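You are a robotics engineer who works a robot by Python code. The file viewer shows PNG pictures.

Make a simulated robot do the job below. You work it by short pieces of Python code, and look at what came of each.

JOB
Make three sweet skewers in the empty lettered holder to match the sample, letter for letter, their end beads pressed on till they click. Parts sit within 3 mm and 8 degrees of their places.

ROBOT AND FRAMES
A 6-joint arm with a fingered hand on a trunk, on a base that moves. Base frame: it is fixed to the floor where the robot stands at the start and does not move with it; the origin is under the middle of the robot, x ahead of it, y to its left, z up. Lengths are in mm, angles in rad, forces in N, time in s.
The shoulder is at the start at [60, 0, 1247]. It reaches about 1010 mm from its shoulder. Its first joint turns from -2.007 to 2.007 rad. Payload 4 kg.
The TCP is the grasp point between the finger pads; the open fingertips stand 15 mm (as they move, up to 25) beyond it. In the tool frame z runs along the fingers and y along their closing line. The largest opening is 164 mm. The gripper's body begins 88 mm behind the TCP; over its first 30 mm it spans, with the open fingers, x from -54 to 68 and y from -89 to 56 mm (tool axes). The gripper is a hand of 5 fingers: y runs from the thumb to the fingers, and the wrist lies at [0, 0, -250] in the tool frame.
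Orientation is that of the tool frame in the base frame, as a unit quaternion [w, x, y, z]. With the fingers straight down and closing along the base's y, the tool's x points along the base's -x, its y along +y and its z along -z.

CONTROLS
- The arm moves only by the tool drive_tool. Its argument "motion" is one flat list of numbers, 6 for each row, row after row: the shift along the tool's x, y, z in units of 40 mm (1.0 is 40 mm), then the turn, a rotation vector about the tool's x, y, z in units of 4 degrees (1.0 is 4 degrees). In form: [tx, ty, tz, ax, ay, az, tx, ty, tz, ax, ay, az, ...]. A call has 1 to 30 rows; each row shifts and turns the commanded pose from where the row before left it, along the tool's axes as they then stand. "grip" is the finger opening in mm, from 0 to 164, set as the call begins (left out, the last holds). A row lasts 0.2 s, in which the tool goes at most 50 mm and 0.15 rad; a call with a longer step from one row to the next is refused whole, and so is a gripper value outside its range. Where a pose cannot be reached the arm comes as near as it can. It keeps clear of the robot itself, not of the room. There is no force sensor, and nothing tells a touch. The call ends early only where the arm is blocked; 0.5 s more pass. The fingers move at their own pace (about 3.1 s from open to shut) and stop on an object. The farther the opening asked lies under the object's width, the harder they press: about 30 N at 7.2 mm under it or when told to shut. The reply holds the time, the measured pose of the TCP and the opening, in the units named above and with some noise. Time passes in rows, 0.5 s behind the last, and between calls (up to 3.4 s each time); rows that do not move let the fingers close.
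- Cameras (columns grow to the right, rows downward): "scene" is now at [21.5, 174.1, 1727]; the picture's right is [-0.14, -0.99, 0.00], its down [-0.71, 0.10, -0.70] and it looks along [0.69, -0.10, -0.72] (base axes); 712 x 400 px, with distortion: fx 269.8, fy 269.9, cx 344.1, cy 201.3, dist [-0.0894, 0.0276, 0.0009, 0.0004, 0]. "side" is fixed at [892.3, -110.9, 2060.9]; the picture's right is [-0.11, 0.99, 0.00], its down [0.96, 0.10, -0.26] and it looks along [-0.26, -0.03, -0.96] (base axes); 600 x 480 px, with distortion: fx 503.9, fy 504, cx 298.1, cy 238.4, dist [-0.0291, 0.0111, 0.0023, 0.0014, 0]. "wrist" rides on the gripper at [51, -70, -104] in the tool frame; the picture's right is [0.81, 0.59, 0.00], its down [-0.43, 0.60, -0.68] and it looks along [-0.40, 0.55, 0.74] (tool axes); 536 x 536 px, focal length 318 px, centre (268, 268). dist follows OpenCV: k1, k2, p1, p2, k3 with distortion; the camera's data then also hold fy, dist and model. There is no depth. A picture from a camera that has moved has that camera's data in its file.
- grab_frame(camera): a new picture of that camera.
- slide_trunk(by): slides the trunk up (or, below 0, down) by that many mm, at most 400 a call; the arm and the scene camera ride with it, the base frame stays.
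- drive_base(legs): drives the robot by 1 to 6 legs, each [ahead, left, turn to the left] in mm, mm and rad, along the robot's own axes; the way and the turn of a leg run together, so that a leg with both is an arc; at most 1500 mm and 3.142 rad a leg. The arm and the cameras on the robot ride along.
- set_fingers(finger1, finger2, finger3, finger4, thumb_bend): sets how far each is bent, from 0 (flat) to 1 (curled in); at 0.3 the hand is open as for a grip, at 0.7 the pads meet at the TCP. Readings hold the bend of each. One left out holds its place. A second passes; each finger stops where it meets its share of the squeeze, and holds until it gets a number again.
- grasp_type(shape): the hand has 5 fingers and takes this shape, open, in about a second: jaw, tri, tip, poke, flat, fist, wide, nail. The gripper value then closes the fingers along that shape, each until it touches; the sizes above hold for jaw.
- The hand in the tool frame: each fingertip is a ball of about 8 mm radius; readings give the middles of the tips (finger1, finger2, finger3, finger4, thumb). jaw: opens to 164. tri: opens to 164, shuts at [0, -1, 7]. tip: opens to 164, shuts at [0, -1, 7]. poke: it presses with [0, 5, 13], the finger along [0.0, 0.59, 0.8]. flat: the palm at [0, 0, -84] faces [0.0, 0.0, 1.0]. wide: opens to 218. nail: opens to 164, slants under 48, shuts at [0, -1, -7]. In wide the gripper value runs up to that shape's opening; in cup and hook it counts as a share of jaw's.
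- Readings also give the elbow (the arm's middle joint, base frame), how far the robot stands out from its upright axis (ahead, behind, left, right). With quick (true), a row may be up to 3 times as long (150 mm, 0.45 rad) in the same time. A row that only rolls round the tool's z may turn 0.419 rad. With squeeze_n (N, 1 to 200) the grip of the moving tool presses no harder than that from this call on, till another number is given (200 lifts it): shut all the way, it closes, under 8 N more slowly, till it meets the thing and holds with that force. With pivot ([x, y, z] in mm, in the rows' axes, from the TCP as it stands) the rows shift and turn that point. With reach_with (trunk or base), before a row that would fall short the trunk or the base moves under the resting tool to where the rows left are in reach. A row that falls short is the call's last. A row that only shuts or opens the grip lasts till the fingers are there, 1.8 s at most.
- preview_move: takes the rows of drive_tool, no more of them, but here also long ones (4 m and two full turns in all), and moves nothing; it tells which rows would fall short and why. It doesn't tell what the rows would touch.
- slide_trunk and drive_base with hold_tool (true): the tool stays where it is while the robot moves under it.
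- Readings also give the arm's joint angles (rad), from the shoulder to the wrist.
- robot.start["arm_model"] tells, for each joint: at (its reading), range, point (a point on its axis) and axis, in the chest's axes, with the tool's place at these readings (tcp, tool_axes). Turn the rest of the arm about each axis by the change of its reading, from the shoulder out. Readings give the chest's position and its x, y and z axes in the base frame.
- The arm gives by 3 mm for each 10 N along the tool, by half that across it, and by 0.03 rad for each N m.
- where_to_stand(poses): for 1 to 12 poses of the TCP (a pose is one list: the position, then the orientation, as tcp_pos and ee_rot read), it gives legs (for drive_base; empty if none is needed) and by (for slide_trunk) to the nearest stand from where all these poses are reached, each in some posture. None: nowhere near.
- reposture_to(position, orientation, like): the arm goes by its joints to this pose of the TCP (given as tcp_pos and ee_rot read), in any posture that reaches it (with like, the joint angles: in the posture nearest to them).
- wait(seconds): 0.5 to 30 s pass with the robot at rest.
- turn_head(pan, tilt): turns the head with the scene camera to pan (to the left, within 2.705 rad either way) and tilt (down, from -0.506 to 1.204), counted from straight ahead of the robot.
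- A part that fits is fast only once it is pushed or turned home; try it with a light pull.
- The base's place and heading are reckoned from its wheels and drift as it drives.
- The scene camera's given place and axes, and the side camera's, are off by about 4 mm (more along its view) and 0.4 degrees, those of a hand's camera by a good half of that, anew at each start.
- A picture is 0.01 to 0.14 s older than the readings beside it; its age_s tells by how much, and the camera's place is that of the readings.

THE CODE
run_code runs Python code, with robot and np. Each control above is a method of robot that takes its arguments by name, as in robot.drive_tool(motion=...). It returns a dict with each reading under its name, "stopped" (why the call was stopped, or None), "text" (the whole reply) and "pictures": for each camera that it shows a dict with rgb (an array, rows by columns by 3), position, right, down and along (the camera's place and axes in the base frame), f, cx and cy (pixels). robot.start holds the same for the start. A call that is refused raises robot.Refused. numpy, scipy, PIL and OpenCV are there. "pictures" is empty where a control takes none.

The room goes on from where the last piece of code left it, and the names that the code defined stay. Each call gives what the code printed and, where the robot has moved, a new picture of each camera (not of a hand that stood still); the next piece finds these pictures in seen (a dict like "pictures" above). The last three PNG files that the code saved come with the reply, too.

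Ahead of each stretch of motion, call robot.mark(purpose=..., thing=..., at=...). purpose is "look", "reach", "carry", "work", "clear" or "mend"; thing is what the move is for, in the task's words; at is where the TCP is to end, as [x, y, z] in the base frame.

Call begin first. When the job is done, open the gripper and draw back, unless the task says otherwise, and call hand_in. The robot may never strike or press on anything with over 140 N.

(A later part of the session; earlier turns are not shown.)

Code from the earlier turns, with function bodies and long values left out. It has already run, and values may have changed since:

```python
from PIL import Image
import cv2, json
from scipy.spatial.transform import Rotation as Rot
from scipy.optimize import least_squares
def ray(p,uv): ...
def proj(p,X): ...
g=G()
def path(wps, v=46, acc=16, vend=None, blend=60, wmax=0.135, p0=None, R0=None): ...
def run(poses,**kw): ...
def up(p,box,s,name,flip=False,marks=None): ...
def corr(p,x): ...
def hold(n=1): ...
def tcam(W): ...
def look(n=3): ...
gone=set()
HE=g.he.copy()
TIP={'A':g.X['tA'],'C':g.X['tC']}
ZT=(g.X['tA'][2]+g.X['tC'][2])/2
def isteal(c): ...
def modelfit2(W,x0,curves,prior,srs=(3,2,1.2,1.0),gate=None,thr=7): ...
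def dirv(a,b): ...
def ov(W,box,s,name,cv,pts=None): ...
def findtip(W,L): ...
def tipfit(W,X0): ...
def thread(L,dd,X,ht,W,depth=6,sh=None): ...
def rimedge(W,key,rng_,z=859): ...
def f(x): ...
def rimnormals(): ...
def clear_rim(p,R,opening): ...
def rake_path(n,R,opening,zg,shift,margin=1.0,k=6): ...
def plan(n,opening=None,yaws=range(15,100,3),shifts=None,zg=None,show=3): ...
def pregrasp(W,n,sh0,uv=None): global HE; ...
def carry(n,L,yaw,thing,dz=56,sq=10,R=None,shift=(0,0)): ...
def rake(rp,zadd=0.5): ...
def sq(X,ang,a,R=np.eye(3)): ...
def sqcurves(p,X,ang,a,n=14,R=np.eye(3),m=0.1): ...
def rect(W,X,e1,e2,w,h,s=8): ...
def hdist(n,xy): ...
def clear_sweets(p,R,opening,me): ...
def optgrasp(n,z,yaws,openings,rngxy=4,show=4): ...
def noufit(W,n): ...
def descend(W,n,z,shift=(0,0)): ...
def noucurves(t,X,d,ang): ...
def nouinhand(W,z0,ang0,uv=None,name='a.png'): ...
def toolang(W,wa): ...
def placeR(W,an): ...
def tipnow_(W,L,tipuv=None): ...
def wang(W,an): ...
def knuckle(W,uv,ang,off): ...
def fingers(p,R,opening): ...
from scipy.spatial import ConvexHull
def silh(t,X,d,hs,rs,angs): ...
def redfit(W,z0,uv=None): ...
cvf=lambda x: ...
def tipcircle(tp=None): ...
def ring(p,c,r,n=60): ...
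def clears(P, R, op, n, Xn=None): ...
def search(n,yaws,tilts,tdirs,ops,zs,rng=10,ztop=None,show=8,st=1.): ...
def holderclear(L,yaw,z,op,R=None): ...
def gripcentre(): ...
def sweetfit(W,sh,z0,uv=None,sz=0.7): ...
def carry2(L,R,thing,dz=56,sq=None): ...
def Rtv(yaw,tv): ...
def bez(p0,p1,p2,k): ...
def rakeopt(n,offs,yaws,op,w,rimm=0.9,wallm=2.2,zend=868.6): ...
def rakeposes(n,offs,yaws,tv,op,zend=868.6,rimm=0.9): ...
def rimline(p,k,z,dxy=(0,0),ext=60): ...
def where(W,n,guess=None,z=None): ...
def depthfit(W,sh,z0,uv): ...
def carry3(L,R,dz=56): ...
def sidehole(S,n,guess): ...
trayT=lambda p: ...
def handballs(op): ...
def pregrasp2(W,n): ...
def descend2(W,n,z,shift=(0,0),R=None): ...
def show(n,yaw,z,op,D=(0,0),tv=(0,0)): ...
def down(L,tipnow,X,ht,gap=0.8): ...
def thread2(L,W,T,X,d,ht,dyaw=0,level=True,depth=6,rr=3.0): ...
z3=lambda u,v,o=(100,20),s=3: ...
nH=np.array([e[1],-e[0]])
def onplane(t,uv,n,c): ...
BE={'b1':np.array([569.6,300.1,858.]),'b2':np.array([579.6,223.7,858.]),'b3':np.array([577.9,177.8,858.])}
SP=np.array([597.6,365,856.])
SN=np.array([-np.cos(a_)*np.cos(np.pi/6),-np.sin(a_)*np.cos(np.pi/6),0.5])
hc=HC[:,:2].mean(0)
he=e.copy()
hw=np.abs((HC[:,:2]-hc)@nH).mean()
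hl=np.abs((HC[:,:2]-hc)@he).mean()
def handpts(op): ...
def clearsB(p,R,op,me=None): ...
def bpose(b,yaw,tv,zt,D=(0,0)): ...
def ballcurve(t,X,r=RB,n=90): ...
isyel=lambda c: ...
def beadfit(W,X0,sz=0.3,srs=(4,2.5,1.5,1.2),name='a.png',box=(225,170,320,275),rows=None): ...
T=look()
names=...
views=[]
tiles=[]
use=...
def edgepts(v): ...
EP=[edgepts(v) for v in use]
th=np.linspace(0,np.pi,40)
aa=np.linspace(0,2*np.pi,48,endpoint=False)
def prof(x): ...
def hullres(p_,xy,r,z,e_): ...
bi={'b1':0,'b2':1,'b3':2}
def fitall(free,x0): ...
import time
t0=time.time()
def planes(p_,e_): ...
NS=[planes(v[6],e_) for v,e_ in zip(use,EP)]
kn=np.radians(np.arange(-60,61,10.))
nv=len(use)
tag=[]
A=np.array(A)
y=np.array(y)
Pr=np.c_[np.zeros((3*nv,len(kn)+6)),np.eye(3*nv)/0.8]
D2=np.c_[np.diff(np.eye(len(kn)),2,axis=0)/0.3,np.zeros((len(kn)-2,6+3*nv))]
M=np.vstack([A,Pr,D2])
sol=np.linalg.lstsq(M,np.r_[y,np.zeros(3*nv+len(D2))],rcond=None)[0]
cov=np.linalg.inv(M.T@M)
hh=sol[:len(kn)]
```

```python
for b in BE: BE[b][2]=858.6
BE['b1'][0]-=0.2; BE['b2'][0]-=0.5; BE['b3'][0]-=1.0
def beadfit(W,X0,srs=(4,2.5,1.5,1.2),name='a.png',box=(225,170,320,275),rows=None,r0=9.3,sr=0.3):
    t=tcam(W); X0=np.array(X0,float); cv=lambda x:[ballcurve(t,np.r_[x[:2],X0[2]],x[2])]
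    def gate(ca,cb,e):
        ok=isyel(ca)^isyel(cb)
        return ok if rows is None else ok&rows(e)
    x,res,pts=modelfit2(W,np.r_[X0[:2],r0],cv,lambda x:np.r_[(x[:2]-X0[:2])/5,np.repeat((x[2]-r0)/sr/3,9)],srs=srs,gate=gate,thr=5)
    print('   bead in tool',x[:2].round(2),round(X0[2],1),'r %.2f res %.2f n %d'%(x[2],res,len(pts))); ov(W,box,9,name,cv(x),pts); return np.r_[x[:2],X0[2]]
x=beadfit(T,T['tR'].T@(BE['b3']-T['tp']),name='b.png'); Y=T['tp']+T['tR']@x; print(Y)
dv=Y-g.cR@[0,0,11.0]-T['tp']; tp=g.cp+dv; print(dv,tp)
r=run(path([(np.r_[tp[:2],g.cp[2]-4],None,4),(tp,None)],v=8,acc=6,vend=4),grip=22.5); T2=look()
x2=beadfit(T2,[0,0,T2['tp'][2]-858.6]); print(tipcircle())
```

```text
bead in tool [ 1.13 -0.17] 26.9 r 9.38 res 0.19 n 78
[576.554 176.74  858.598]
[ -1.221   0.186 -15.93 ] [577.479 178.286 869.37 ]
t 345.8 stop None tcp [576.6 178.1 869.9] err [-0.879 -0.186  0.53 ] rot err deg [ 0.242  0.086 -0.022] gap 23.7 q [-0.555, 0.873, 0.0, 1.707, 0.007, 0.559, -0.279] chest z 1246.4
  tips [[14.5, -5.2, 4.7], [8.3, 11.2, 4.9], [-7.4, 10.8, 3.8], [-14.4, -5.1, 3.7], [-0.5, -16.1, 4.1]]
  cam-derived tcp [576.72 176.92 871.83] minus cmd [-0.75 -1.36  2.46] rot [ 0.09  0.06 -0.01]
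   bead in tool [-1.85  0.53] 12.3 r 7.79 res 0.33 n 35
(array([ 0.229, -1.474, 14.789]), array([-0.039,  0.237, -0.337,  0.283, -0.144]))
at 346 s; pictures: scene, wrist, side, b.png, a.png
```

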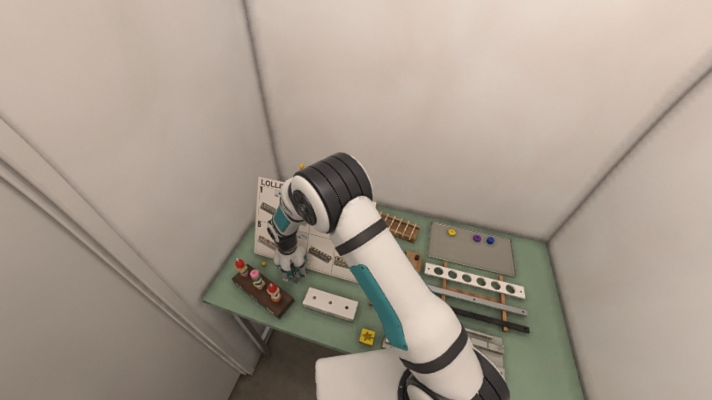

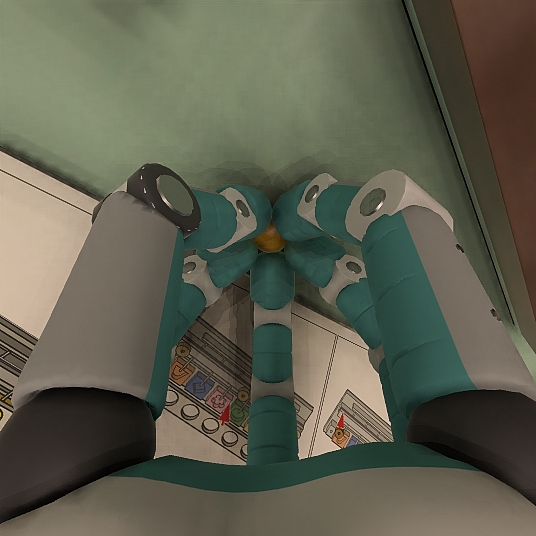

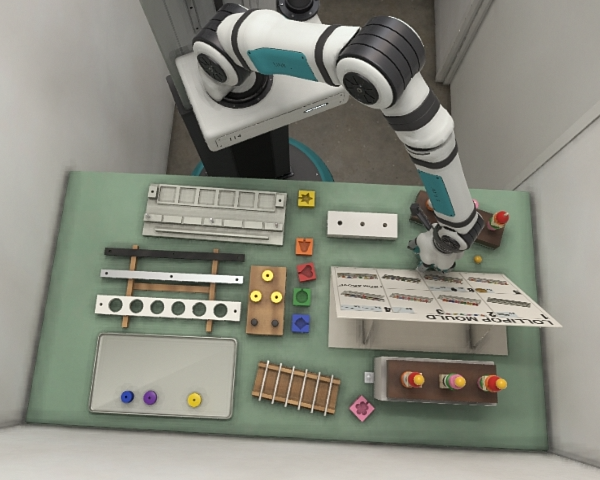

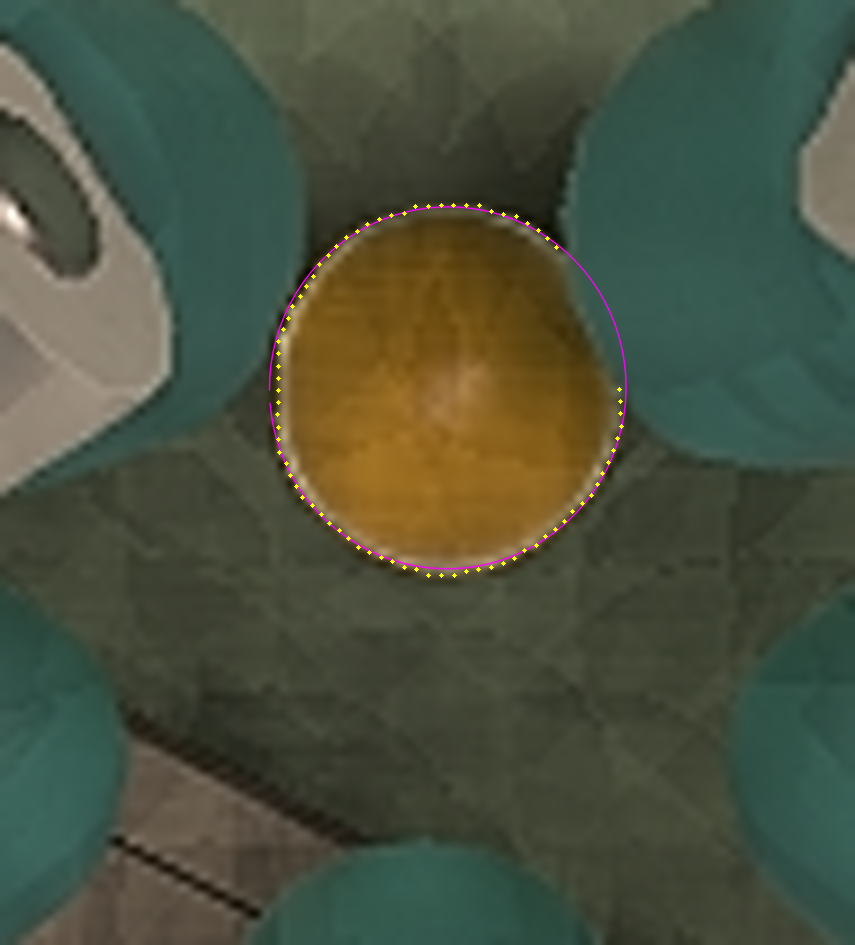

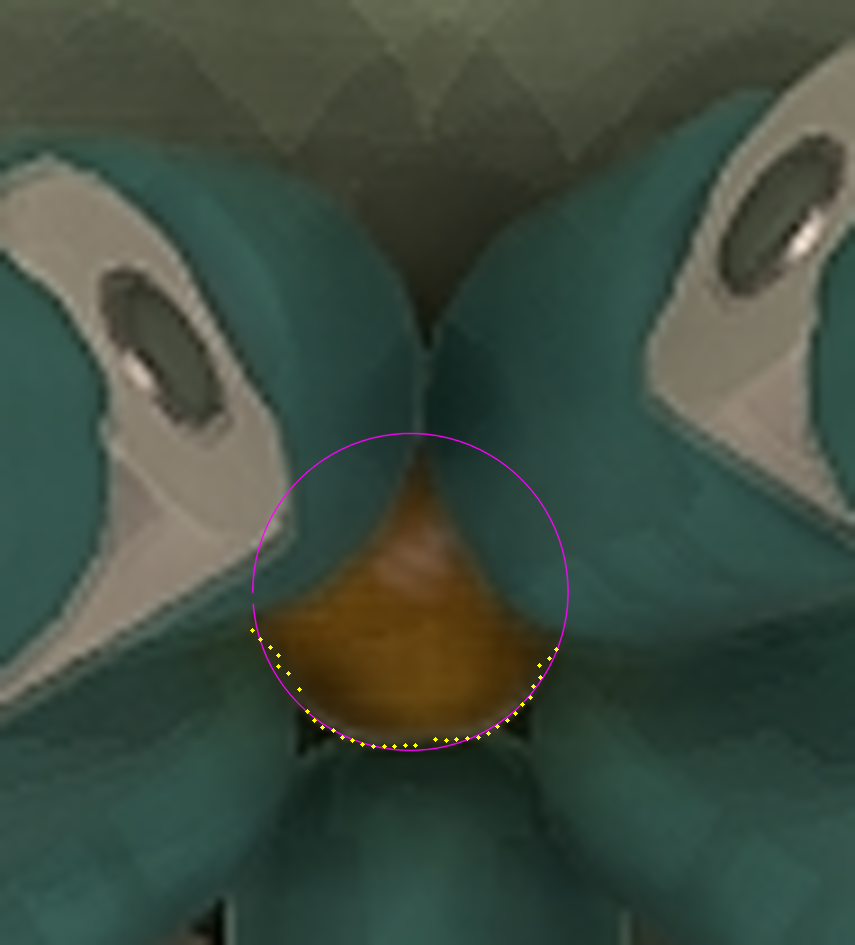

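```python
print(g.r['text'])
for e_ in g.log:
    d_=e_[2]; tp_=np.array(d_['fingertips'])
    if d_['shape']=='jaw' and d_['finger_gap']<30: print(round(d_['time'],1),'gap',d_['finger_gap'],'r %.1f z %.1f'%(np.linalg.norm(tp_[:,:2],axis=1).mean(),tp_[:,2].mean()),'bend',np.round(list(d_['bend'].values()) if isinstance(d_['bend'],dict) else d_['bend'],3),'z',round(e_[0][2]))
```

```text
time: 345.8
tcp_pos: [576.6, 178.1, 869.9]
ee_rot: [-0.001, 0.122, 0.992, 0.002]
finger_gap: 23.7
shape: jaw
bend: [0.68, 0.69, 0.69, 0.68, 0.64]
fingertips: [[14.5, -5.2, 4.7], [8.3, 11.2, 4.9], [-7.4, 10.8, 3.8], [-14.4, -5.1, 3.7], [-0.5, -16.1, 4.1]]
joint angles: [-0.555, 0.873, 0.0, 1.707, 0.007, 0.559, -0.279]
elbow: [453.3, -40.6, 1447.5]
joints allow a turn about the tool's z of: [3.142, -2.618]
trunk travel left (down, up): [-775.0, 215.0]
robot x, y, heading: [254.8, -326.6, 0.497]
stands out: [586.0, 339.0, 351.0, 308.0]
chest position: [255.2, -323.1, 1246.4]
chest axes: [[0.878, 0.4786, -0.0016], [-0.4786, 0.878, -0.002], [0.0004, 0.0025, 1.0]]
head pan, tilt: [-0.14, 0.799]
10.8 gap 23.2 r 19.6 z 6.6 bend [0.64 0.64 0.64 0.64 0.64] z 948
12.1 gap 0.0 r 8.3 z 10.1 bend [0.67 0.67 0.65 0.66 0.7 ] z 948
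13.6 gap 0.0 r 7.9 z 8.7 bend [0.68 0.7  0.67 0.68 0.7 ] z 998
15.9 gap 0.0 r 7.7 z 8.7 bend [0.68 0.69 0.67 0.68 0.7 ] z 988
17.1 gap 0.0 r 7.8 z 8.9 bend [0.68 0.69 0.67 0.68 0.7 ] z 979
18.4 gap 0.0 r 7.8 z 8.9 bend [0.68 0.69 0.67 0.68 0.7 ] z 969
19.5 gap 0.0 r 8.0 z 8.8 bend [0.68 0.69 0.67 0.68 0.7 ] z 953
23.9 gap 25.1 r 20.1 z 6.5 bend [0.64 0.64 0.64 0.65 0.64] z 944
25.6 gap 0.2 r 7.9 z 9.2 bend [0.66 0.68 0.67 0.69 0.7 ] z 944
28.5 gap 0.2 r 8.0 z 9.1 bend [0.67 0.68 0.66 0.68 0.7 ] z 985
30.2 gap 0.2 r 8.1 z 9.1 bend [0.67 0.67 0.67 0.68 0.7 ] z 976
31.8 gap 0.2 r 7.9 z 8.8 bend [0.67 0.67 0.66 0.69 0.71] z 949
32.9 gap 0.2 r 8.3 z 9.1 bend [0.67 0.67 0.66 0.68 0.71] z 964
34.1 gap 0.2 r 8.3 z 9.1 bend [0.67 0.67 0.66 0.68 0.7 ] z 964
35.4 gap 0.2 r 8.3 z 9.1 bend [0.67 0.67 0.65 0.68 0.71] z 957
36.4 gap 0.2 r 8.3 z 9.3 bend [0.67 0.67 0.65 0.68 0.71] z 939
39.1 gap 26.7 r 20.8 z 6.2 bend [0.64 0.63 0.64 0.63 0.63] z 1034
41.9 gap 21.6 r 19.1 z 6.8 bend [0.65 0.65 0.65 0.65 0.65] z 936
43.2 gap 0.0 r 8.0 z 9.4 bend [0.66 0.68 0.68 0.66 0.7 ] z 936
45.9 gap 0.0 r 7.5 z 9.3 bend [0.66 0.67 0.69 0.66 0.7 ] z 972
46.7 gap 0.0 r 7.8 z 9.2 bend [0.66 0.67 0.69 0.66 0.7 ] z 964
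47.8 gap 0.0 r 7.6 z 9.0 bend [0.66 0.67 0.69 0.66 0.7 ] z 957
48.6 gap 0.0 r 7.6 z 9.0 bend [0.66 0.67 0.69 0.66 0.7 ] z 964
49.7 gap 0.0 r 7.4 z 9.0 bend [0.66 0.67 0.69 0.66 0.7 ] z 957
51.0 gap 0.0 r 7.4 z 9.0 bend [0.66 0.67 0.69 0.66 0.7 ] z 938
60.5 gap 29.4 r 22.9 z 6.4 bend [0.63 0.63 0.63 0.63 0.63] z 869
61.9 gap 26.3 r 20.2 z 6.0 bend [0.65 0.64 0.64 0.64 0.64] z 914
66.5 gap 26.4 r 19.9 z 5.9 bend [0.64 0.64 0.64 0.64 0.63] z 1046
68.0 gap 26.6 r 19.9 z 5.9 bend [0.65 0.64 0.64 0.64 0.63] z 1010
69.8 gap 26.9 r 20.1 z 6.0 bend [0.65 0.64 0.65 0.64 0.63] z 923
78.7 gap 16.7 r 19.3 z 8.0 bend [0.63 0.64 0.64 0.64 0.66] z 871
84.2 gap 20.4 r 17.9 z 6.6 bend [0.65 0.65 0.65 0.66 0.65] z 1055
85.7 gap 20.9 r 17.9 z 6.3 bend [0.65 0.65 0.65 0.66 0.65] z 1009
87.3 gap 21.0 r 17.9 z 6.3 bend [0.65 0.65 0.65 0.66 0.65] z 933
96.6 gap 21.7 r 18.3 z 5.9 bend [0.65 0.65 0.65 0.66 0.65] z 876
102.5 gap 22.5 r 17.8 z 5.9 bend [0.65 0.65 0.66 0.66 0.64] z 1059
104.0 gap 21.6 r 18.0 z 6.1 bend [0.65 0.65 0.66 0.66 0.65] z 1015
105.8 gap 21.6 r 17.9 z 6.1 bend [0.65 0.65 0.66 0.66 0.65] z 928
114.8 gap 26.4 r 22.1 z 6.6 bend [0.63 0.63 0.63 0.64 0.64] z 870
120.1 gap 26.0 r 19.9 z 6.1 bend [0.65 0.64 0.64 0.65 0.64] z 1051
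121.8 gap 25.9 r 19.8 z 6.3 bend [0.65 0.64 0.64 0.65 0.64] z 1009
123.4 gap 25.9 r 19.8 z 6.3 bend [0.65 0.64 0.64 0.65 0.64] z 943
133.6 gap 18.0 r 18.8 z 7.5 bend [0.64 0.64 0.64 0.65 0.66] z 870
138.4 gap 19.9 r 17.5 z 6.0 bend [0.65 0.66 0.66 0.66 0.65] z 1055
139.9 gap 19.9 r 17.3 z 5.9 bend [0.65 0.66 0.66 0.66 0.65] z 1010
141.4 gap 20.1 r 16.9 z 5.9 bend [0.66 0.66 0.66 0.66 0.65] z 953
151.8 gap 21.0 r 20.0 z 7.3 bend [0.64 0.65 0.63 0.63 0.65] z 873
157.2 gap 20.7 r 19.6 z 6.9 bend [0.65 0.65 0.63 0.64 0.65] z 1057
159.1 gap 20.8 r 19.5 z 7.0 bend [0.64 0.65 0.63 0.64 0.65] z 1013
160.6 gap 20.8 r 19.5 z 7.0 bend [0.64 0.65 0.63 0.64 0.65] z 968
170.9 gap 23.3 r 19.9 z 7.0 bend [0.64 0.64 0.65 0.64 0.64] z 873
176.5 gap 24.3 r 19.5 z 6.0 bend [0.64 0.63 0.65 0.64 0.64] z 1059
178.1 gap 24.4 r 19.5 z 6.0 bend [0.64 0.63 0.65 0.64 0.64] z 1013
180.0 gap 23.2 r 19.5 z 6.2 bend [0.64 0.63 0.65 0.64 0.64] z 927
191.0 gap 24.4 r 20.3 z 7.0 bend [0.64 0.64 0.64 0.64 0.64] z 870
196.9 gap 22.9 r 18.9 z 6.4 bend [0.65 0.65 0.65 0.65 0.64] z 1055
198.5 gap 22.9 r 18.9 z 6.4 bend [0.65 0.65 0.65 0.65 0.64] z 1009
199.5 gap 23.2 r 18.5 z 6.3 bend [0.65 0.65 0.65 0.65 0.64] z 983
230.2 gap 21.0 r 19.3 z 7.5 bend [0.64 0.64 0.64 0.64 0.64] z 876
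235.4 gap 22.4 r 18.0 z 6.0 bend [0.66 0.65 0.65 0.65 0.64] z 1060
237.1 gap 22.4 r 18.0 z 6.0 bend [0.66 0.65 0.65 0.65 0.64] z 1014
238.5 gap 22.4 r 17.7 z 6.2 bend [0.66 0.65 0.65 0.65 0.64] z 958
254.6 gap 24.8 r 20.6 z 6.8 bend [0.64 0.64 0.64 0.64 0.64] z 870
255.6 gap 24.9 r 19.9 z 6.0 bend [0.64 0.64 0.64 0.65 0.64] z 892
260.8 gap 24.7 r 19.9 z 6.3 bend [0.65 0.64 0.64 0.65 0.64] z 1055
262.2 gap 24.7 r 19.9 z 6.3 bend [0.65 0.64 0.64 0.65 0.64] z 1009
263.4 gap 24.7 r 19.9 z 6.3 bend [0.65 0.64 0.64 0.65 0.64] z 974
273.0 gap 21.8 r 18.1 z 6.0 bend [0.65 0.65 0.65 0.65 0.65] z 874
278.8 gap 21.7 r 18.0 z 5.8 bend [0.65 0.65 0.66 0.65 0.65] z 1058
280.5 gap 21.9 r 18.0 z 5.8 bend [0.65 0.65 0.66 0.65 0.65] z 1013
281.6 gap 21.9 r 18.0 z 5.8 bend [0.65 0.65 0.66 0.65 0.65] z 987
291.5 gap 21.8 r 19.5 z 6.7 bend [0.64 0.63 0.65 0.65 0.65] z 874
297.4 gap 22.6 r 19.4 z 6.4 bend [0.64 0.63 0.65 0.65 0.65] z 1059
299.1 gap 21.9 r 19.5 z 6.5 bend [0.64 0.63 0.65 0.65 0.65] z 1012
300.8 gap 21.3 r 19.5 z 6.5 bend [0.64 0.63 0.65 0.65 0.65] z 955
311.3 gap 24.6 r 21.6 z 6.5 bend [0.62 0.62 0.63 0.64 0.64] z 869
316.8 gap 25.7 r 19.4 z 5.9 bend [0.64 0.64 0.65 0.66 0.64] z 1054
318.4 gap 24.0 r 19.2 z 5.9 bend [0.64 0.64 0.65 0.65 0.64] z 1009
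319.9 gap 24.9 r 19.2 z 6.0 bend [0.64 0.64 0.65 0.65 0.64] z 970
327.8 gap 27.5 r 21.9 z 6.7 bend [0.64 0.64 0.63 0.63 0.63] z 886
329.2 gap 27.5 r 21.9 z 6.7 bend [0.64 0.64 0.63 0.63 0.63] z 880
331.3 gap 22.8 r 19.4 z 7.0 bend [0.65 0.64 0.64 0.65 0.65] z 870
336.9 gap 22.7 r 19.4 z 6.4 bend [0.65 0.65 0.64 0.65 0.65] z 1054
338.4 gap 22.7 r 19.2 z 6.4 bend [0.65 0.65 0.64 0.65 0.65] z 1008
339.5 gap 22.7 r 19.2 z 6.4 bend [0.65 0.65 0.64 0.65 0.65] z 979
345.8 gap 23.7 r 14.8 z 4.2 bend [0.68 0.69 0.69 0.68 0.64] z 869
at 346 s; pictures: none, as the robot has not moved
```

```python
robot.mark(purpose='mend',thing='end bead for C: regrip lower',at=[576.6,176.7,867.3])
r=run(hold(1),grip=28); T3=look()
x3=beadfit(T3,[0,0,T3['tp'][2]-858.6]); print(tipcircle(),T3['tp'],T3['tp']+T3['tR']@x3)
```

```text
t 346.4 stop None tcp [576.5 177.9 869.6] err [-0.979 -0.386  0.23 ] rot err deg [ 0.242  0.086 -0.022] gap 28.2 q [-0.555, 0.874, 0.0, 1.707, 0.007, 0.559, -0.279] chest z 1246.4
  tips [[20.0, -6.6, 6.1], [12.7, 18.7, 6.3], [-12.7, 18.5, 5.3], [-21.7, -7.1, 6.5], [-0.1, -22.2, 6.3]]
  cam-derived tcp [576.59 176.78 871.48] minus cmd [-0.89 -1.5   2.11] rot [ 0.07  0.07 -0.01]
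   bead in tool [-0.47 -1.24] 11.9 r 9.36 res 0.37 n 83
(array([-0.645,  0.266, 22.23 ]), array([-0.473,  0.528, -0.372,  0.075,  0.242])) [576.546 177.341 870.542] [576.682 176.056 858.596]
at 346 s; pictures: scene, wrist, side, a.png
```

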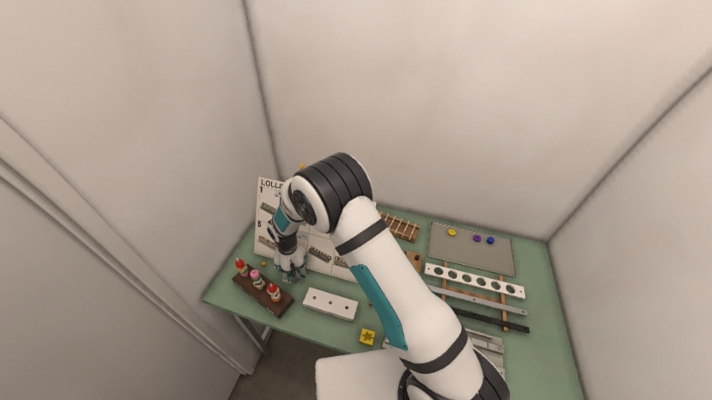

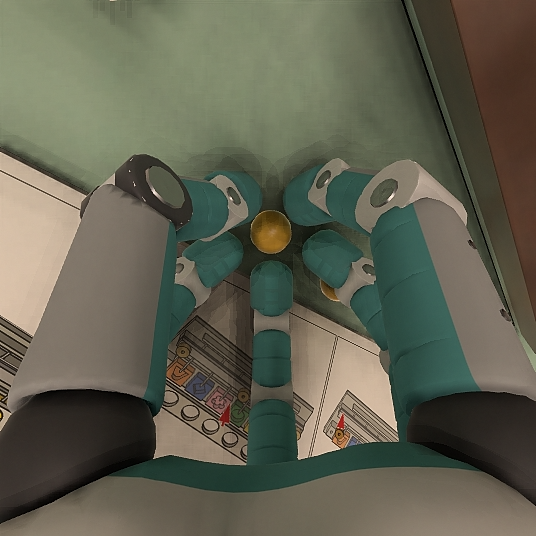

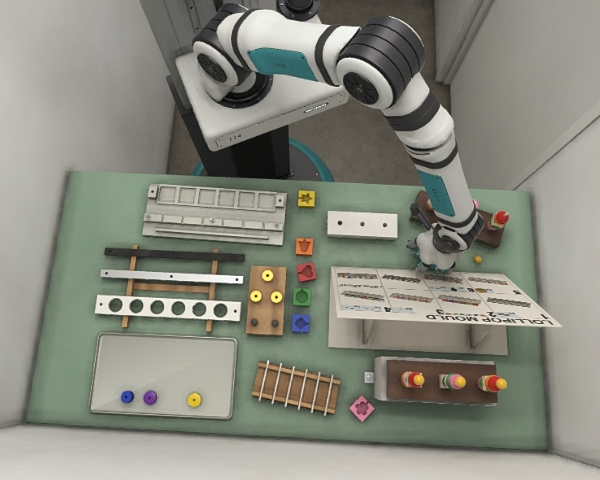

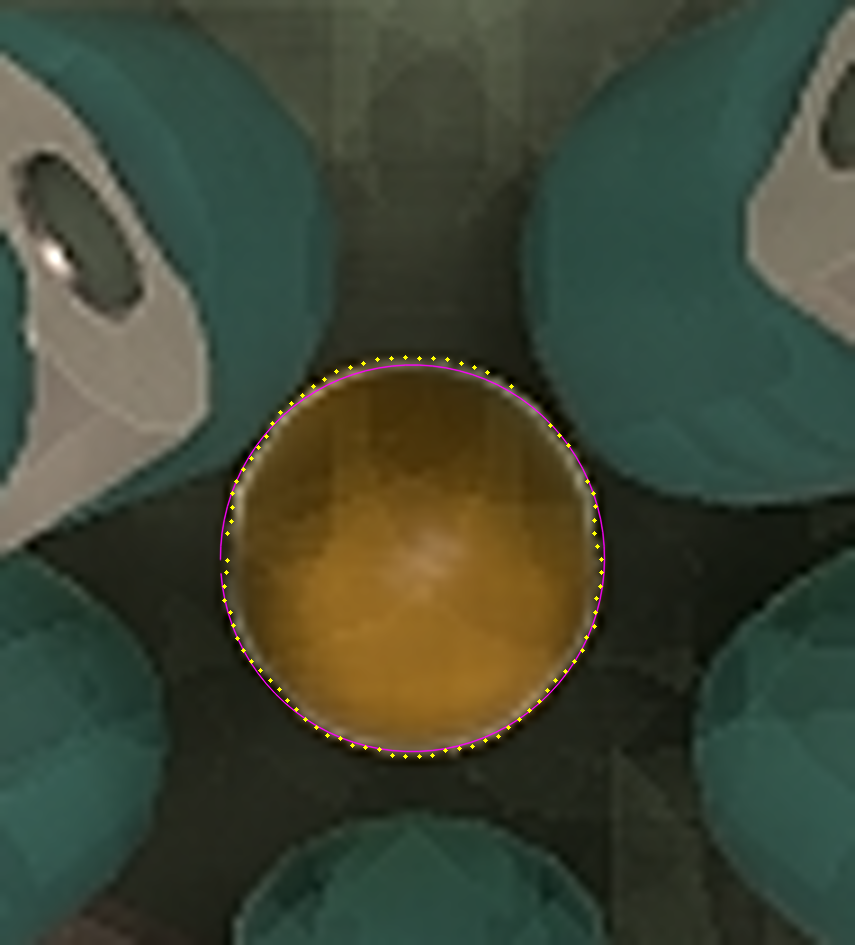

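```python
tp=g.cp+g.cR@np.r_[x3[:2]-[-0.2,0],0]+[0,0,-3.0]; print(clearsB(tp+[-0.9,-0.9,0.8],g.cR,28,'b3'))
r=run([(g.cp*0.4+tp*0.6,g.cR),(tp,g.cR)]); T4=look()
x4=beadfit(T4,[0,0,T4['tp'][2]-858.6]); print(tipcircle(),T4['tp'],T4['tp']+T4['tR']@x4)
```

```text
{'sheet': 2.0, 'holder': 23.0, 'skewer': 36.6, 'beads': 7.6, 'me': 3.8, 'table': 0.4}
t 347.1 stop None tcp [576.9 176.6 866.8] err [-0.538 -0.418  0.43 ] rot err deg [ 0.128  0.1   -0.022] gap 28.3 q [-0.553, 0.878, 0.0, 1.709, 0.007, 0.553, -0.279] chest z 1246.4
  tips [[20.8, -6.8, 5.7], [13.3, 18.1, 7.2], [-12.7, 18.5, 5.3], [-21.7, -7.1, 6.5], [-0.1, -22.2, 6.3]]
  cam-derived tcp [576.67 177.09 868.84] minus cmd [-0.76  0.07  2.47] rot [0.08 0.2  0.07]
   bead in tool [ 0.24 -0.67] 9.2 r 9.36 res 0.36 n 84
(array([-0.358,  0.122, 22.366]), array([-0.104,  0.211, -0.229,  0.165, -0.042])) [576.787 176.843 867.82 ] [576.369 176.266 858.6  ]
at 347 s; pictures: scene, wrist, side, a.png
```

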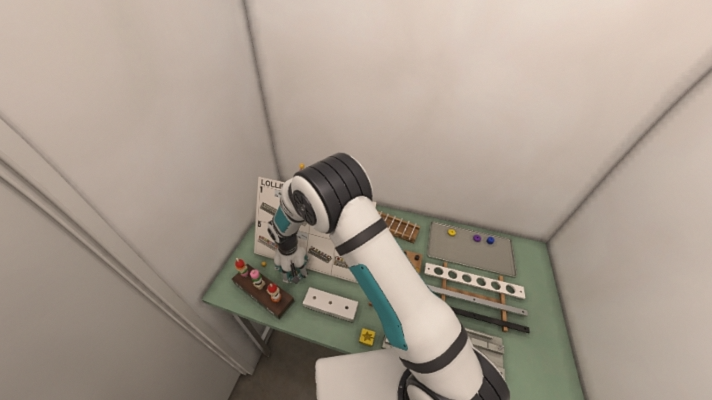

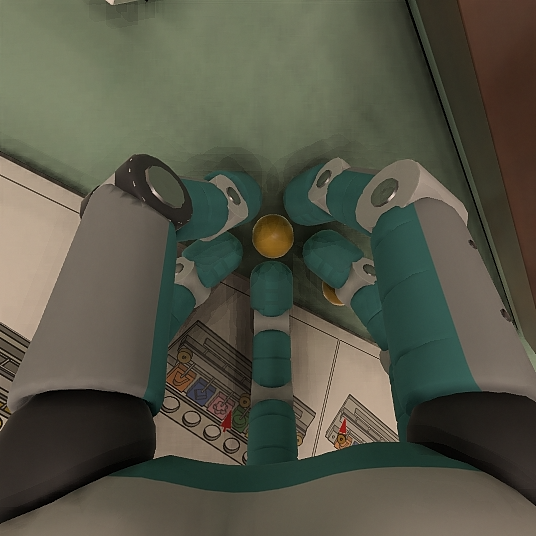

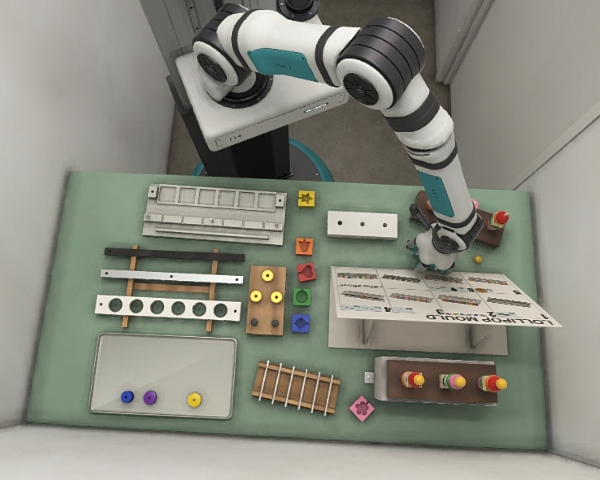

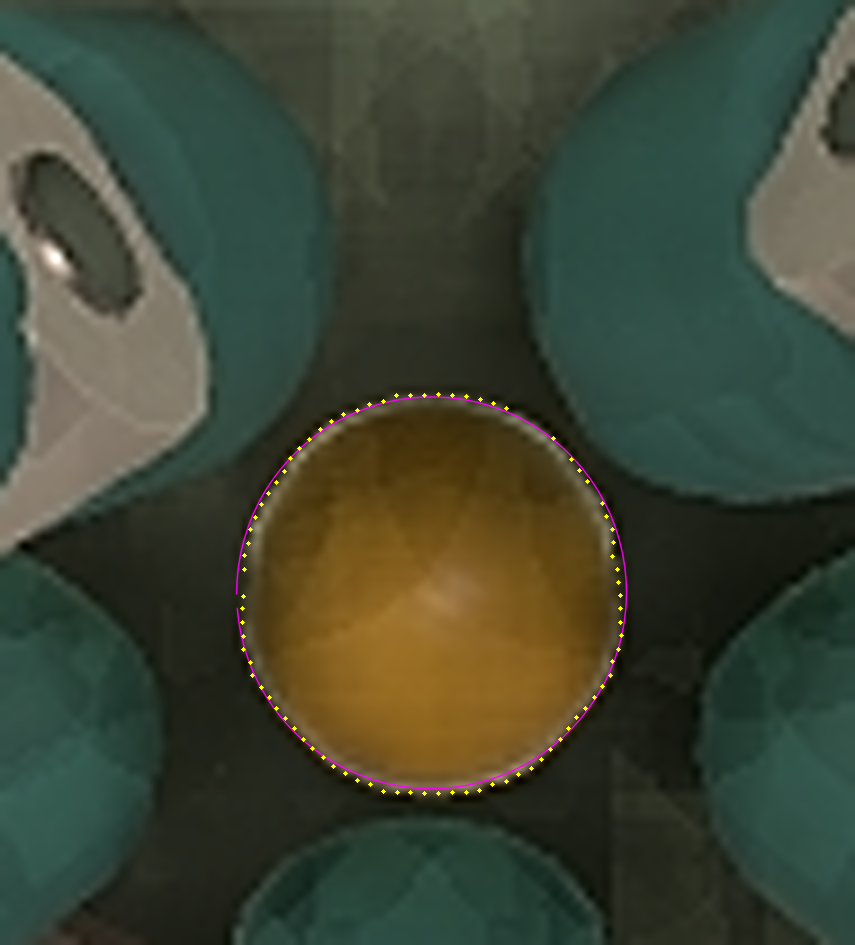

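```python
robot.mark(purpose='reach',thing='end bead for C',at=[576.5,176.5,867.2])
r=run([(g.cp+[0,0,-0.7],g.cR)]*3,grip=0,squeeze_n=7); Wc=look(); print(tipcircle(),g.r['bend'])
up(Wc,(225,170,320,275),9,'a.png')
```

```text
t 348.7 stop None tcp [576.1 176.6 867.7] err [-1.338 -0.418  2.03 ] rot err deg [ 0.128  0.1   -0.022] gap 12.3 q [-0.553, 0.88, 0.0, 1.709, 0.007, 0.55, -0.279] chest z 1246.4
  tips [[12.7, -3.2, 6.7], [8.5, 12.4, 6.2], [-9.3, 11.8, 6.2], [-14.1, -5.0, 7.4], [-0.1, -14.6, 6.7]]
  cam-derived tcp [575.43 177.35 866.58] minus cmd [-2.    0.33  0.91] rot [0.09 0.09 0.02]
(array([-0.711,  0.396, 14.547]), array([-0.663,  0.584, -0.27 , -0.112,  0.461])) [0.67, 0.67, 0.67, 0.67, 0.67]
at 349 s; pictures: scene, wrist, side, a.png
```

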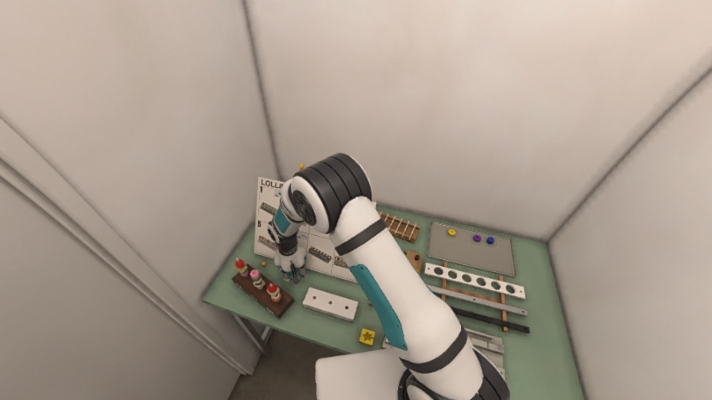

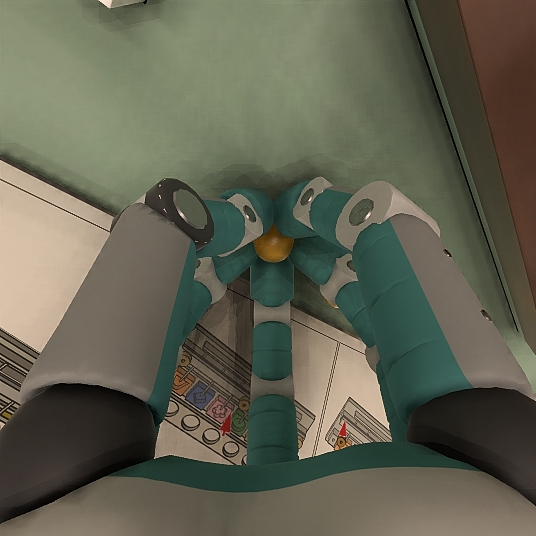

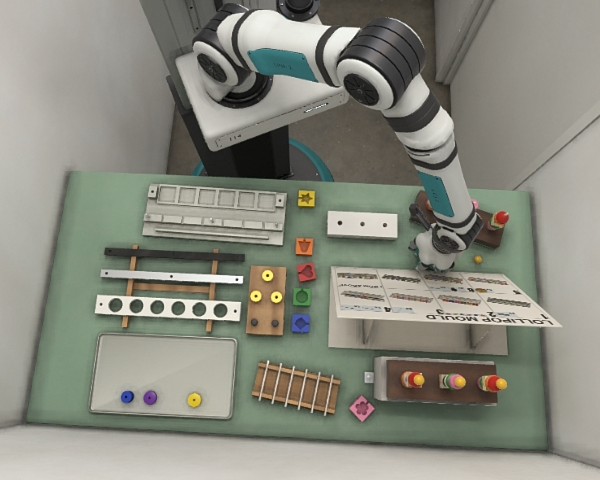

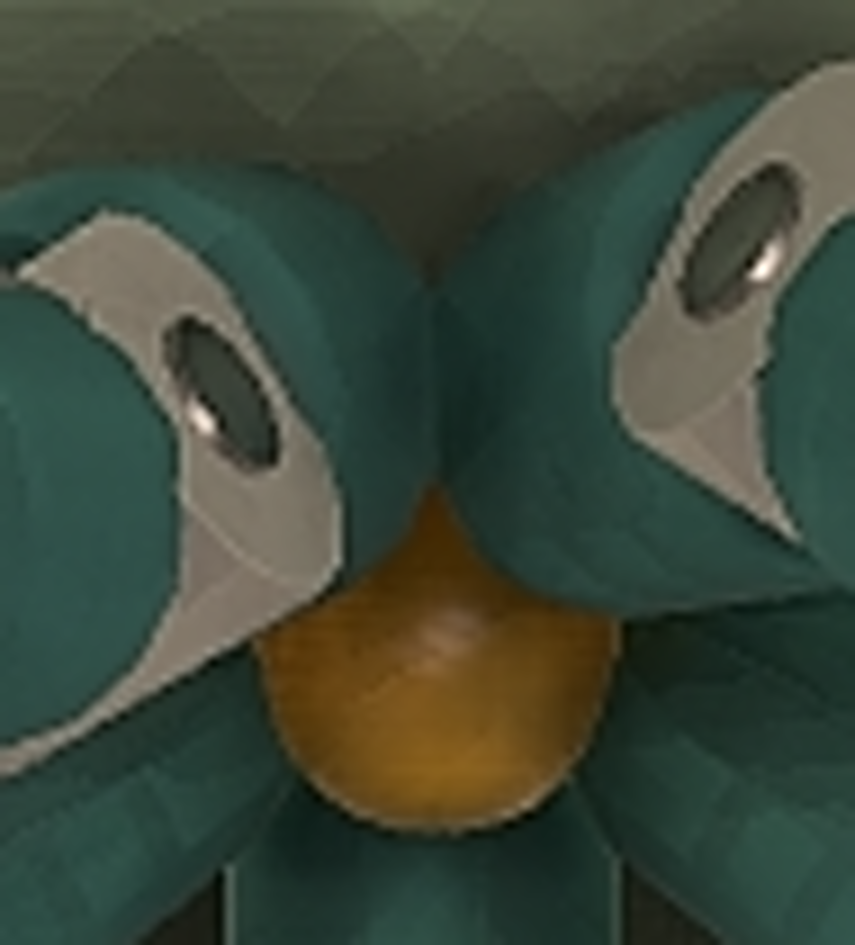

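```python
def beadcarry(L,R,dz=52,sq=10):
    robot.mark(purpose='carry',thing='end bead onto stick '+L,at=[float(TIP[L][0]),float(TIP[L][1]),1014.])
    p=g.cp; Tg=TIP[L]+[0.5,0,0]; Tg[2]=ZT+dz
    ps=path([(p+[0,0,35],g.cR,15),(np.r_[p[:2]+[-2,0],1040],None,45),(Tg,R)],v=36,acc=10,vend=12)
    print('   clearance on the way',[min(v for k,v in clearsB(p_,R_,14).items() if k!='table') for p_,R_ in ps])
    r=run(ps,grip=0,squeeze_n=sq); return look()
gone.add('b3')
Hh=beadcarry('C',g.cR); Tt,cv1=tipnow_(Hh,'C'); print(Tt,tipcircle())
ov(Hh,(225,160,320,275),9,'a.png',cv1)
```

```text
clearance on the way [8.1, 15.7, 28.4, 42.4, 44.3, 50.0, 50.0, 31.7, 27.6, 29.2, 29.8]
t 351.3 stop None tcp [ 457.2  171.8 1050.7] err [-1.1   -0.6    0.546] rot err deg [ 0.242  0.086 -0.022] gap 13.4 q [-0.763, 0.4, 0.0, 1.944, 0.003, 0.794, -0.066] chest z 1247.2
  tips [[12.7, -3.2, 6.7], [8.5, 12.4, 6.2], [-9.5, 12.4, 5.8], [-13.0, -4.2, 6.0], [0.6, -13.3, 6.8]]
  cam-derived tcp [ 456.23  170.96 1051.75] minus cmd [-2.07 -1.44  1.6 ] rot [0.1  0.04 0.01]
   tip px [270.41 187.71] shift from guess [-1.25 -0.07  0.01  0.  ] res 0.25 n 33/36
[457.163 170.813 998.778] (array([-0.385,  1.298, 14.163]), array([-0.326,  0.058,  0.202, -0.402,  0.468]))
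at 351 s; pictures: scene, wrist, side, a.png
```

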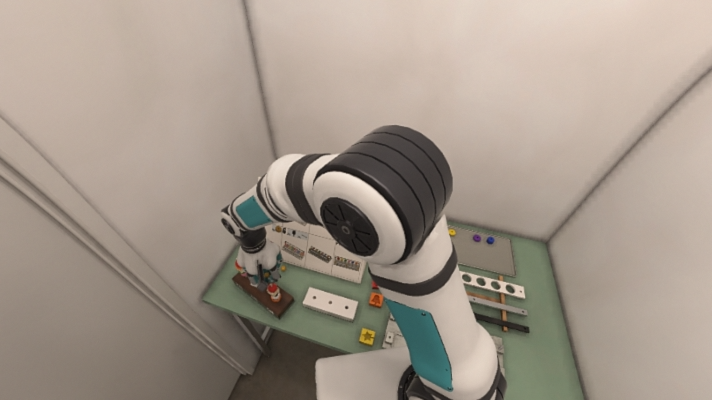

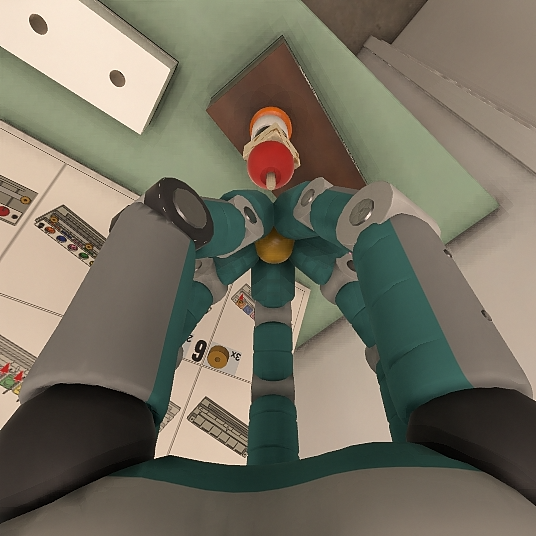

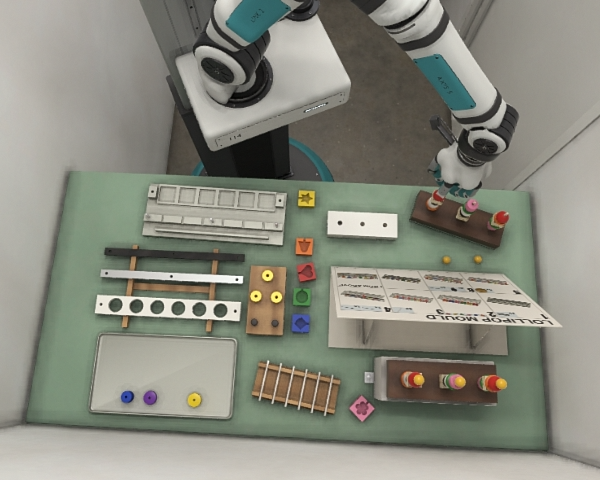

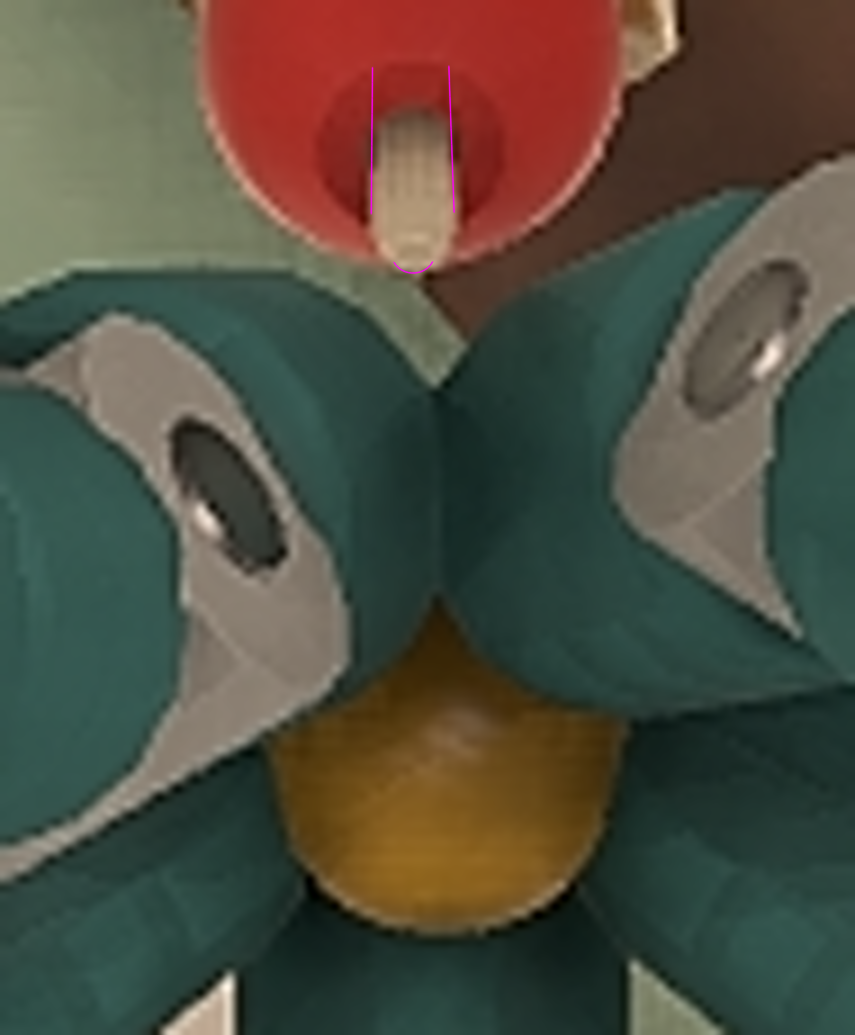

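```python
def beadarc(W,z,name=None,r=9.65,X0=(0,0)):
    # lower arc only: the apparent radius along the view is 9.65; the arc's own curvature is fitted apart
    t=tcam(W); im=cv2.GaussianBlur(W['rgb'].astype(np.float32),(0,0),0.7); X=np.r_[X0,z]; c=proj(t,X); rp=318*9.4/((X-t['position'])@t['along'])
    for it in range(3):
        a=np.radians(np.arange(-42,42.1,3)); nr=np.c_[np.sin(a),np.cos(a)]; ts=rp+np.arange(-7,7.01,0.1) if it==0 else rp+np.arange(-2.5,2.51,0.1)
        S=cv2.remap(im,(c[0]+nr[:,0,None]*ts).astype(np.float32),(c[1]+nr[:,1,None]*ts).astype(np.float32),cv2.INTER_CUBIC)[...,0]
        gr=S[:,:-12]-S[:,12:]; k=gr.argmax(1); e_=c+nr*ts[k+6][:,None]
        s=least_squares(lambda x:np.linalg.norm(e_-x,axis=1)-rp*0.93,c,loss='soft_l1',f_scale=0.3); c=s.x+[0,-0.07*rp]
    apex=s.x+[0,0.93*rp]; f=lambda xy:(lambda q:np.r_[q.mean(0)[0]-apex[0],q[:,1].max()-apex[1]])(ballcurve(t,np.r_[xy,z],r,180))
    xy=least_squares(f,X0).x
    if name: ov(W,(225,170,320,275),9,name,[ballcurve(t,np.r_[xy,z],r)],e_)
    return np.r_[xy,z],apex
for W_,z in [(T4,9.2),(T3,11.9),(Wc,8.5),(Hh,8.5),(Hh,7.5),(Hh,6.5)]: X,ap=beadarc(W_,z); print(X.round(2),ap.round(2))
X,ap=beadarc(Hh,8,'a.png'); up(Hh,(245,160,300,200),16,'b.png',marks=[proj(corr(Hh,HE),Tt)])
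```

```text
[ 0.28 -0.64  9.2 ] [272.57 257.82]
[-0.32 -1.36 11.9 ] [270.44 253.42]
[-0.65  0.96  8.5 ] [272.96 262.06]
[-0.78  1.78  8.5 ] [273.8  263.34]
[-0.29  1.03  7.5 ] [273.76 263.33]
[0.23 0.3  6.5 ] [273.8  263.33]
at 351 s; pictures: a.png, b.png
```

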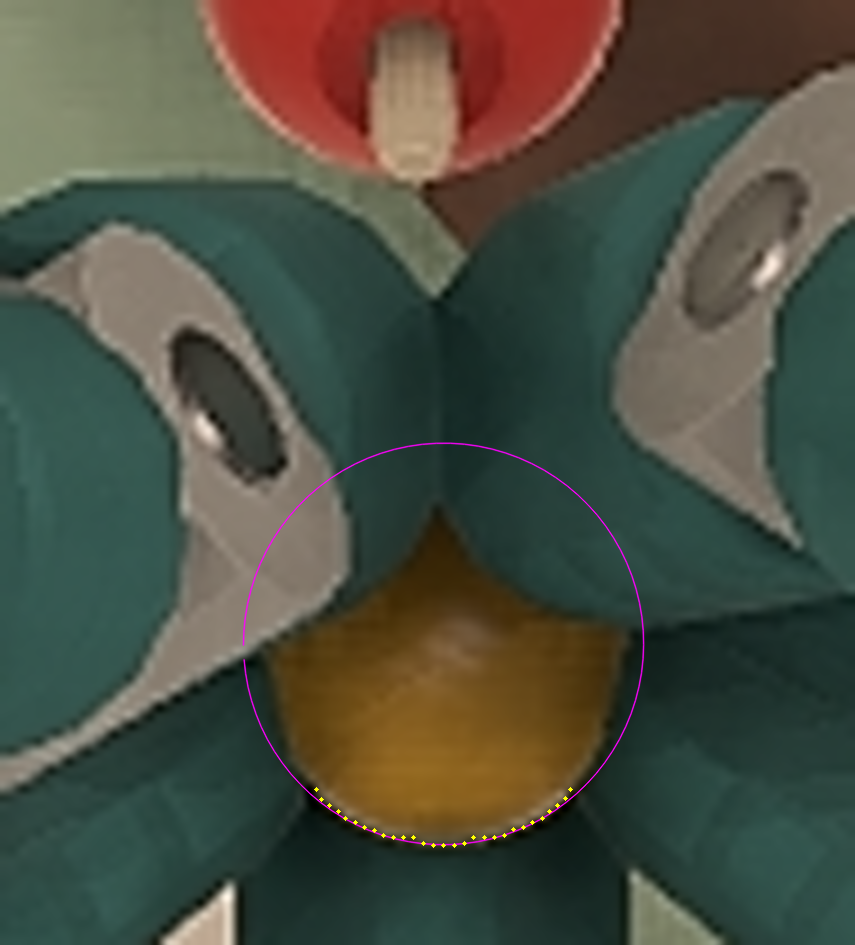

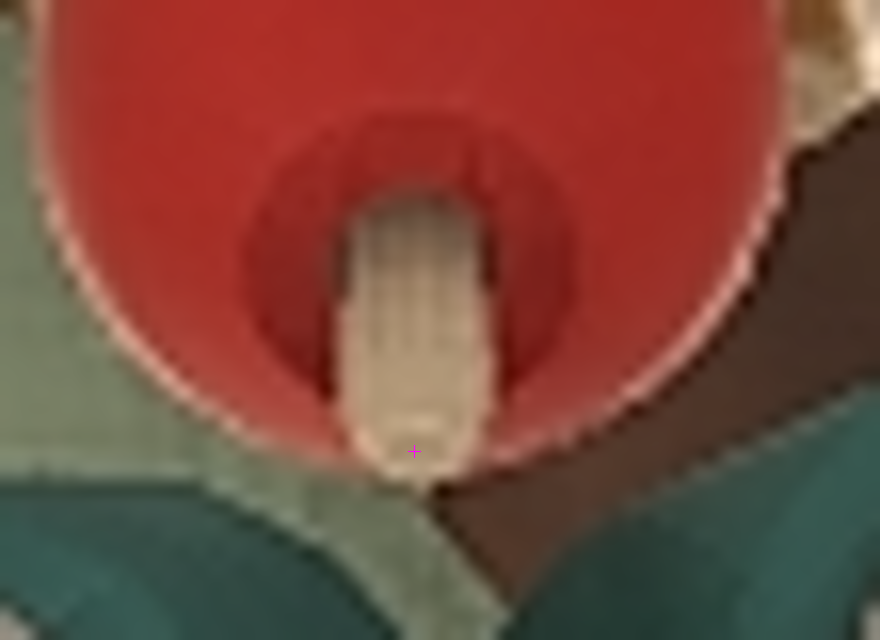

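```python
def relpose(Wa,Wb,verbose=True):
    # pose of the tool in Wb from the picture, taking Wa's pose as true; uses the sheet and the holder's top
    pa,pb=corr(Wa,HE),corr(Wb,HE); gr=lambda W:cv2.cvtColor(W['rgb'],cv2.COLOR_RGB2GRAY)
    def free(W):
        m=np.ones((536,536),np.uint8); cv2.fillPoly(m,[np.array([(5,400),(100,195),(160,168),(290,172),(400,168),(455,215),(536,380),(536,536),(0,536)])],0); cv2.fillPoly(m,[np.array([(165,335),(245,300),(245,440),(160,440)]),np.array([(302,300),(370,330),(385,430),(302,435)])],1); return m
    X3=[];U=[]
    for P0,N,inside in [(SP,SN,lambda Q:(Q[:,2]>858)&(Q[:,2]<1110)&(Q[:,1]<360)&(Q[:,1]>-10)),(np.array([0,0,884.2]),np.array([0,0,1.]),lambda Q:(np.abs((Q[:,:2]-hc)@nH)<hw+2.5)&(np.abs((Q[:,:2]-hc)@he)<hl+2.5)&(np.abs((Q[:,:2]-hc)@he)>hl-2.5))]:
        cs=np.array([(60,60),(480,60),(480,300),(60,300),(268,200)],float); B=np.array([P0+a*np.cross(N,[0,1,0])+b*np.cross(N,np.cross(N,[0,1,0])) for a,b in [(0,0),(60,0),(60,60),(0,60)]])
        if N[2]==1: B=B+np.r_[hc,0]
        else: B=B+[0,-200,0]+(np.array([0,200,0])@N)*N
        Hm=cv2.getPerspectiveTransform(proj(pa,B).astype(np.float32),proj(pb,B).astype(np.float32)); wa=cv2.warpPerspective(gr(Wa),Hm,(536,536),flags=cv2.INTER_CUBIC); m=cv2.warpPerspective(free(Wa),Hm,(536,536))&free(Wb)
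        m=cv2.erode(m,np.ones((11,11),np.uint8),borderValue=0); f=cv2.goodFeaturesToTrack(wa,400,0.01,5,mask=m)
        if f is None: continue
        Q=np.array([onplane(pb,u,N,P0@N) for u in f[:,0]]); k=inside(Q)
        if not k.any(): continue
        f2,st,er=cv2.calcOpticalFlowPyrLK(wa,gr(Wb),f[k],None,winSize=(13,13),maxLevel=1); ok=st[:,0]==1; X3+=list(Q[k][ok]); U+=list(f2[ok,0])
    X3=np.array(X3);U=np.array(U); tp=Wb['tp']
    s=least_squares(lambda x:np.r_[((proj(pb,tp+(X3-tp-x[:3])@Rot.from_rotvec(x[3:]).as_matrix())-U)/0.25).ravel(),np.repeat(x[3:]/0.0012/3,9)],np.zeros(6),loss='soft_l1',x_scale=[1,1,1,.003,.003,.003])
    sd=np.sqrt(np.diag(np.linalg.inv(s.jac.T@s.jac)))[:3]
    if verbose: print('   picture tcp',(tp+s.x[:3]).round(2),'minus cmd',(tp+s.x[:3]-g.cp).round(2),'sd',sd.round(2),'n',len(U),'res %.2f'%(np.median(np.abs(s.fun[:2*len(U)]))*.25))
    return tp+s.x[:3]
Xb=np.array([-0.4,1.15,7.7]); dd=Tt-(Hh['tp']+Hh['tR']@Xb+[0,0,-8.6]); print(dd)
tp=g.cp+np.r_[dd[:2],0]; zz=dd[2]-4; ap0=beadarc(Hh,7.7)[1]; zc0=g.cp[2]+dd[2]
r=run(path([(tp+[0,0,-16],None,10),(tp+[0,0,zz],None)],v=20,acc=10,vend=2.5)); W1_=look()
print(beadarc(W1_,7.7,'a.png')[1]-ap0); relpose(Hh,W1_); print(Hh['tp']-tp)
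```

```text
[ -0.212  -1.608 -36.15 ]
t 352.9 stop None tcp [ 456.3  171.4 1009.9] err [-1.788  0.608 -0.104] rot err deg [ 0.128  0.1   -0.022] gap 13.4 q [-0.761, 0.473, 0.0, 1.958, 0.005, 0.709, -0.07] chest z 1247.2
  tips [[12.7, -3.2, 6.7], [8.5, 12.4, 6.2], [-9.5, 12.4, 5.8], [-13.0, -4.2, 6.0], [0.6, -13.3, 6.8]]
  cam-derived tcp [ 455.91  170.17 1011.06] minus cmd [-2.18 -0.62  1.06] rot [0.01 0.13 0.08]
[-0.075  0.009]
   picture tcp [ 456.45  169.95 1011.47] minus cmd [-1.64 -0.84  1.47] sd [0.11 0.19 0.25] n 87 res 0.07
[-1.37   0.586  1.071]
at 353 s; pictures: scene, wrist, side, a.png
```

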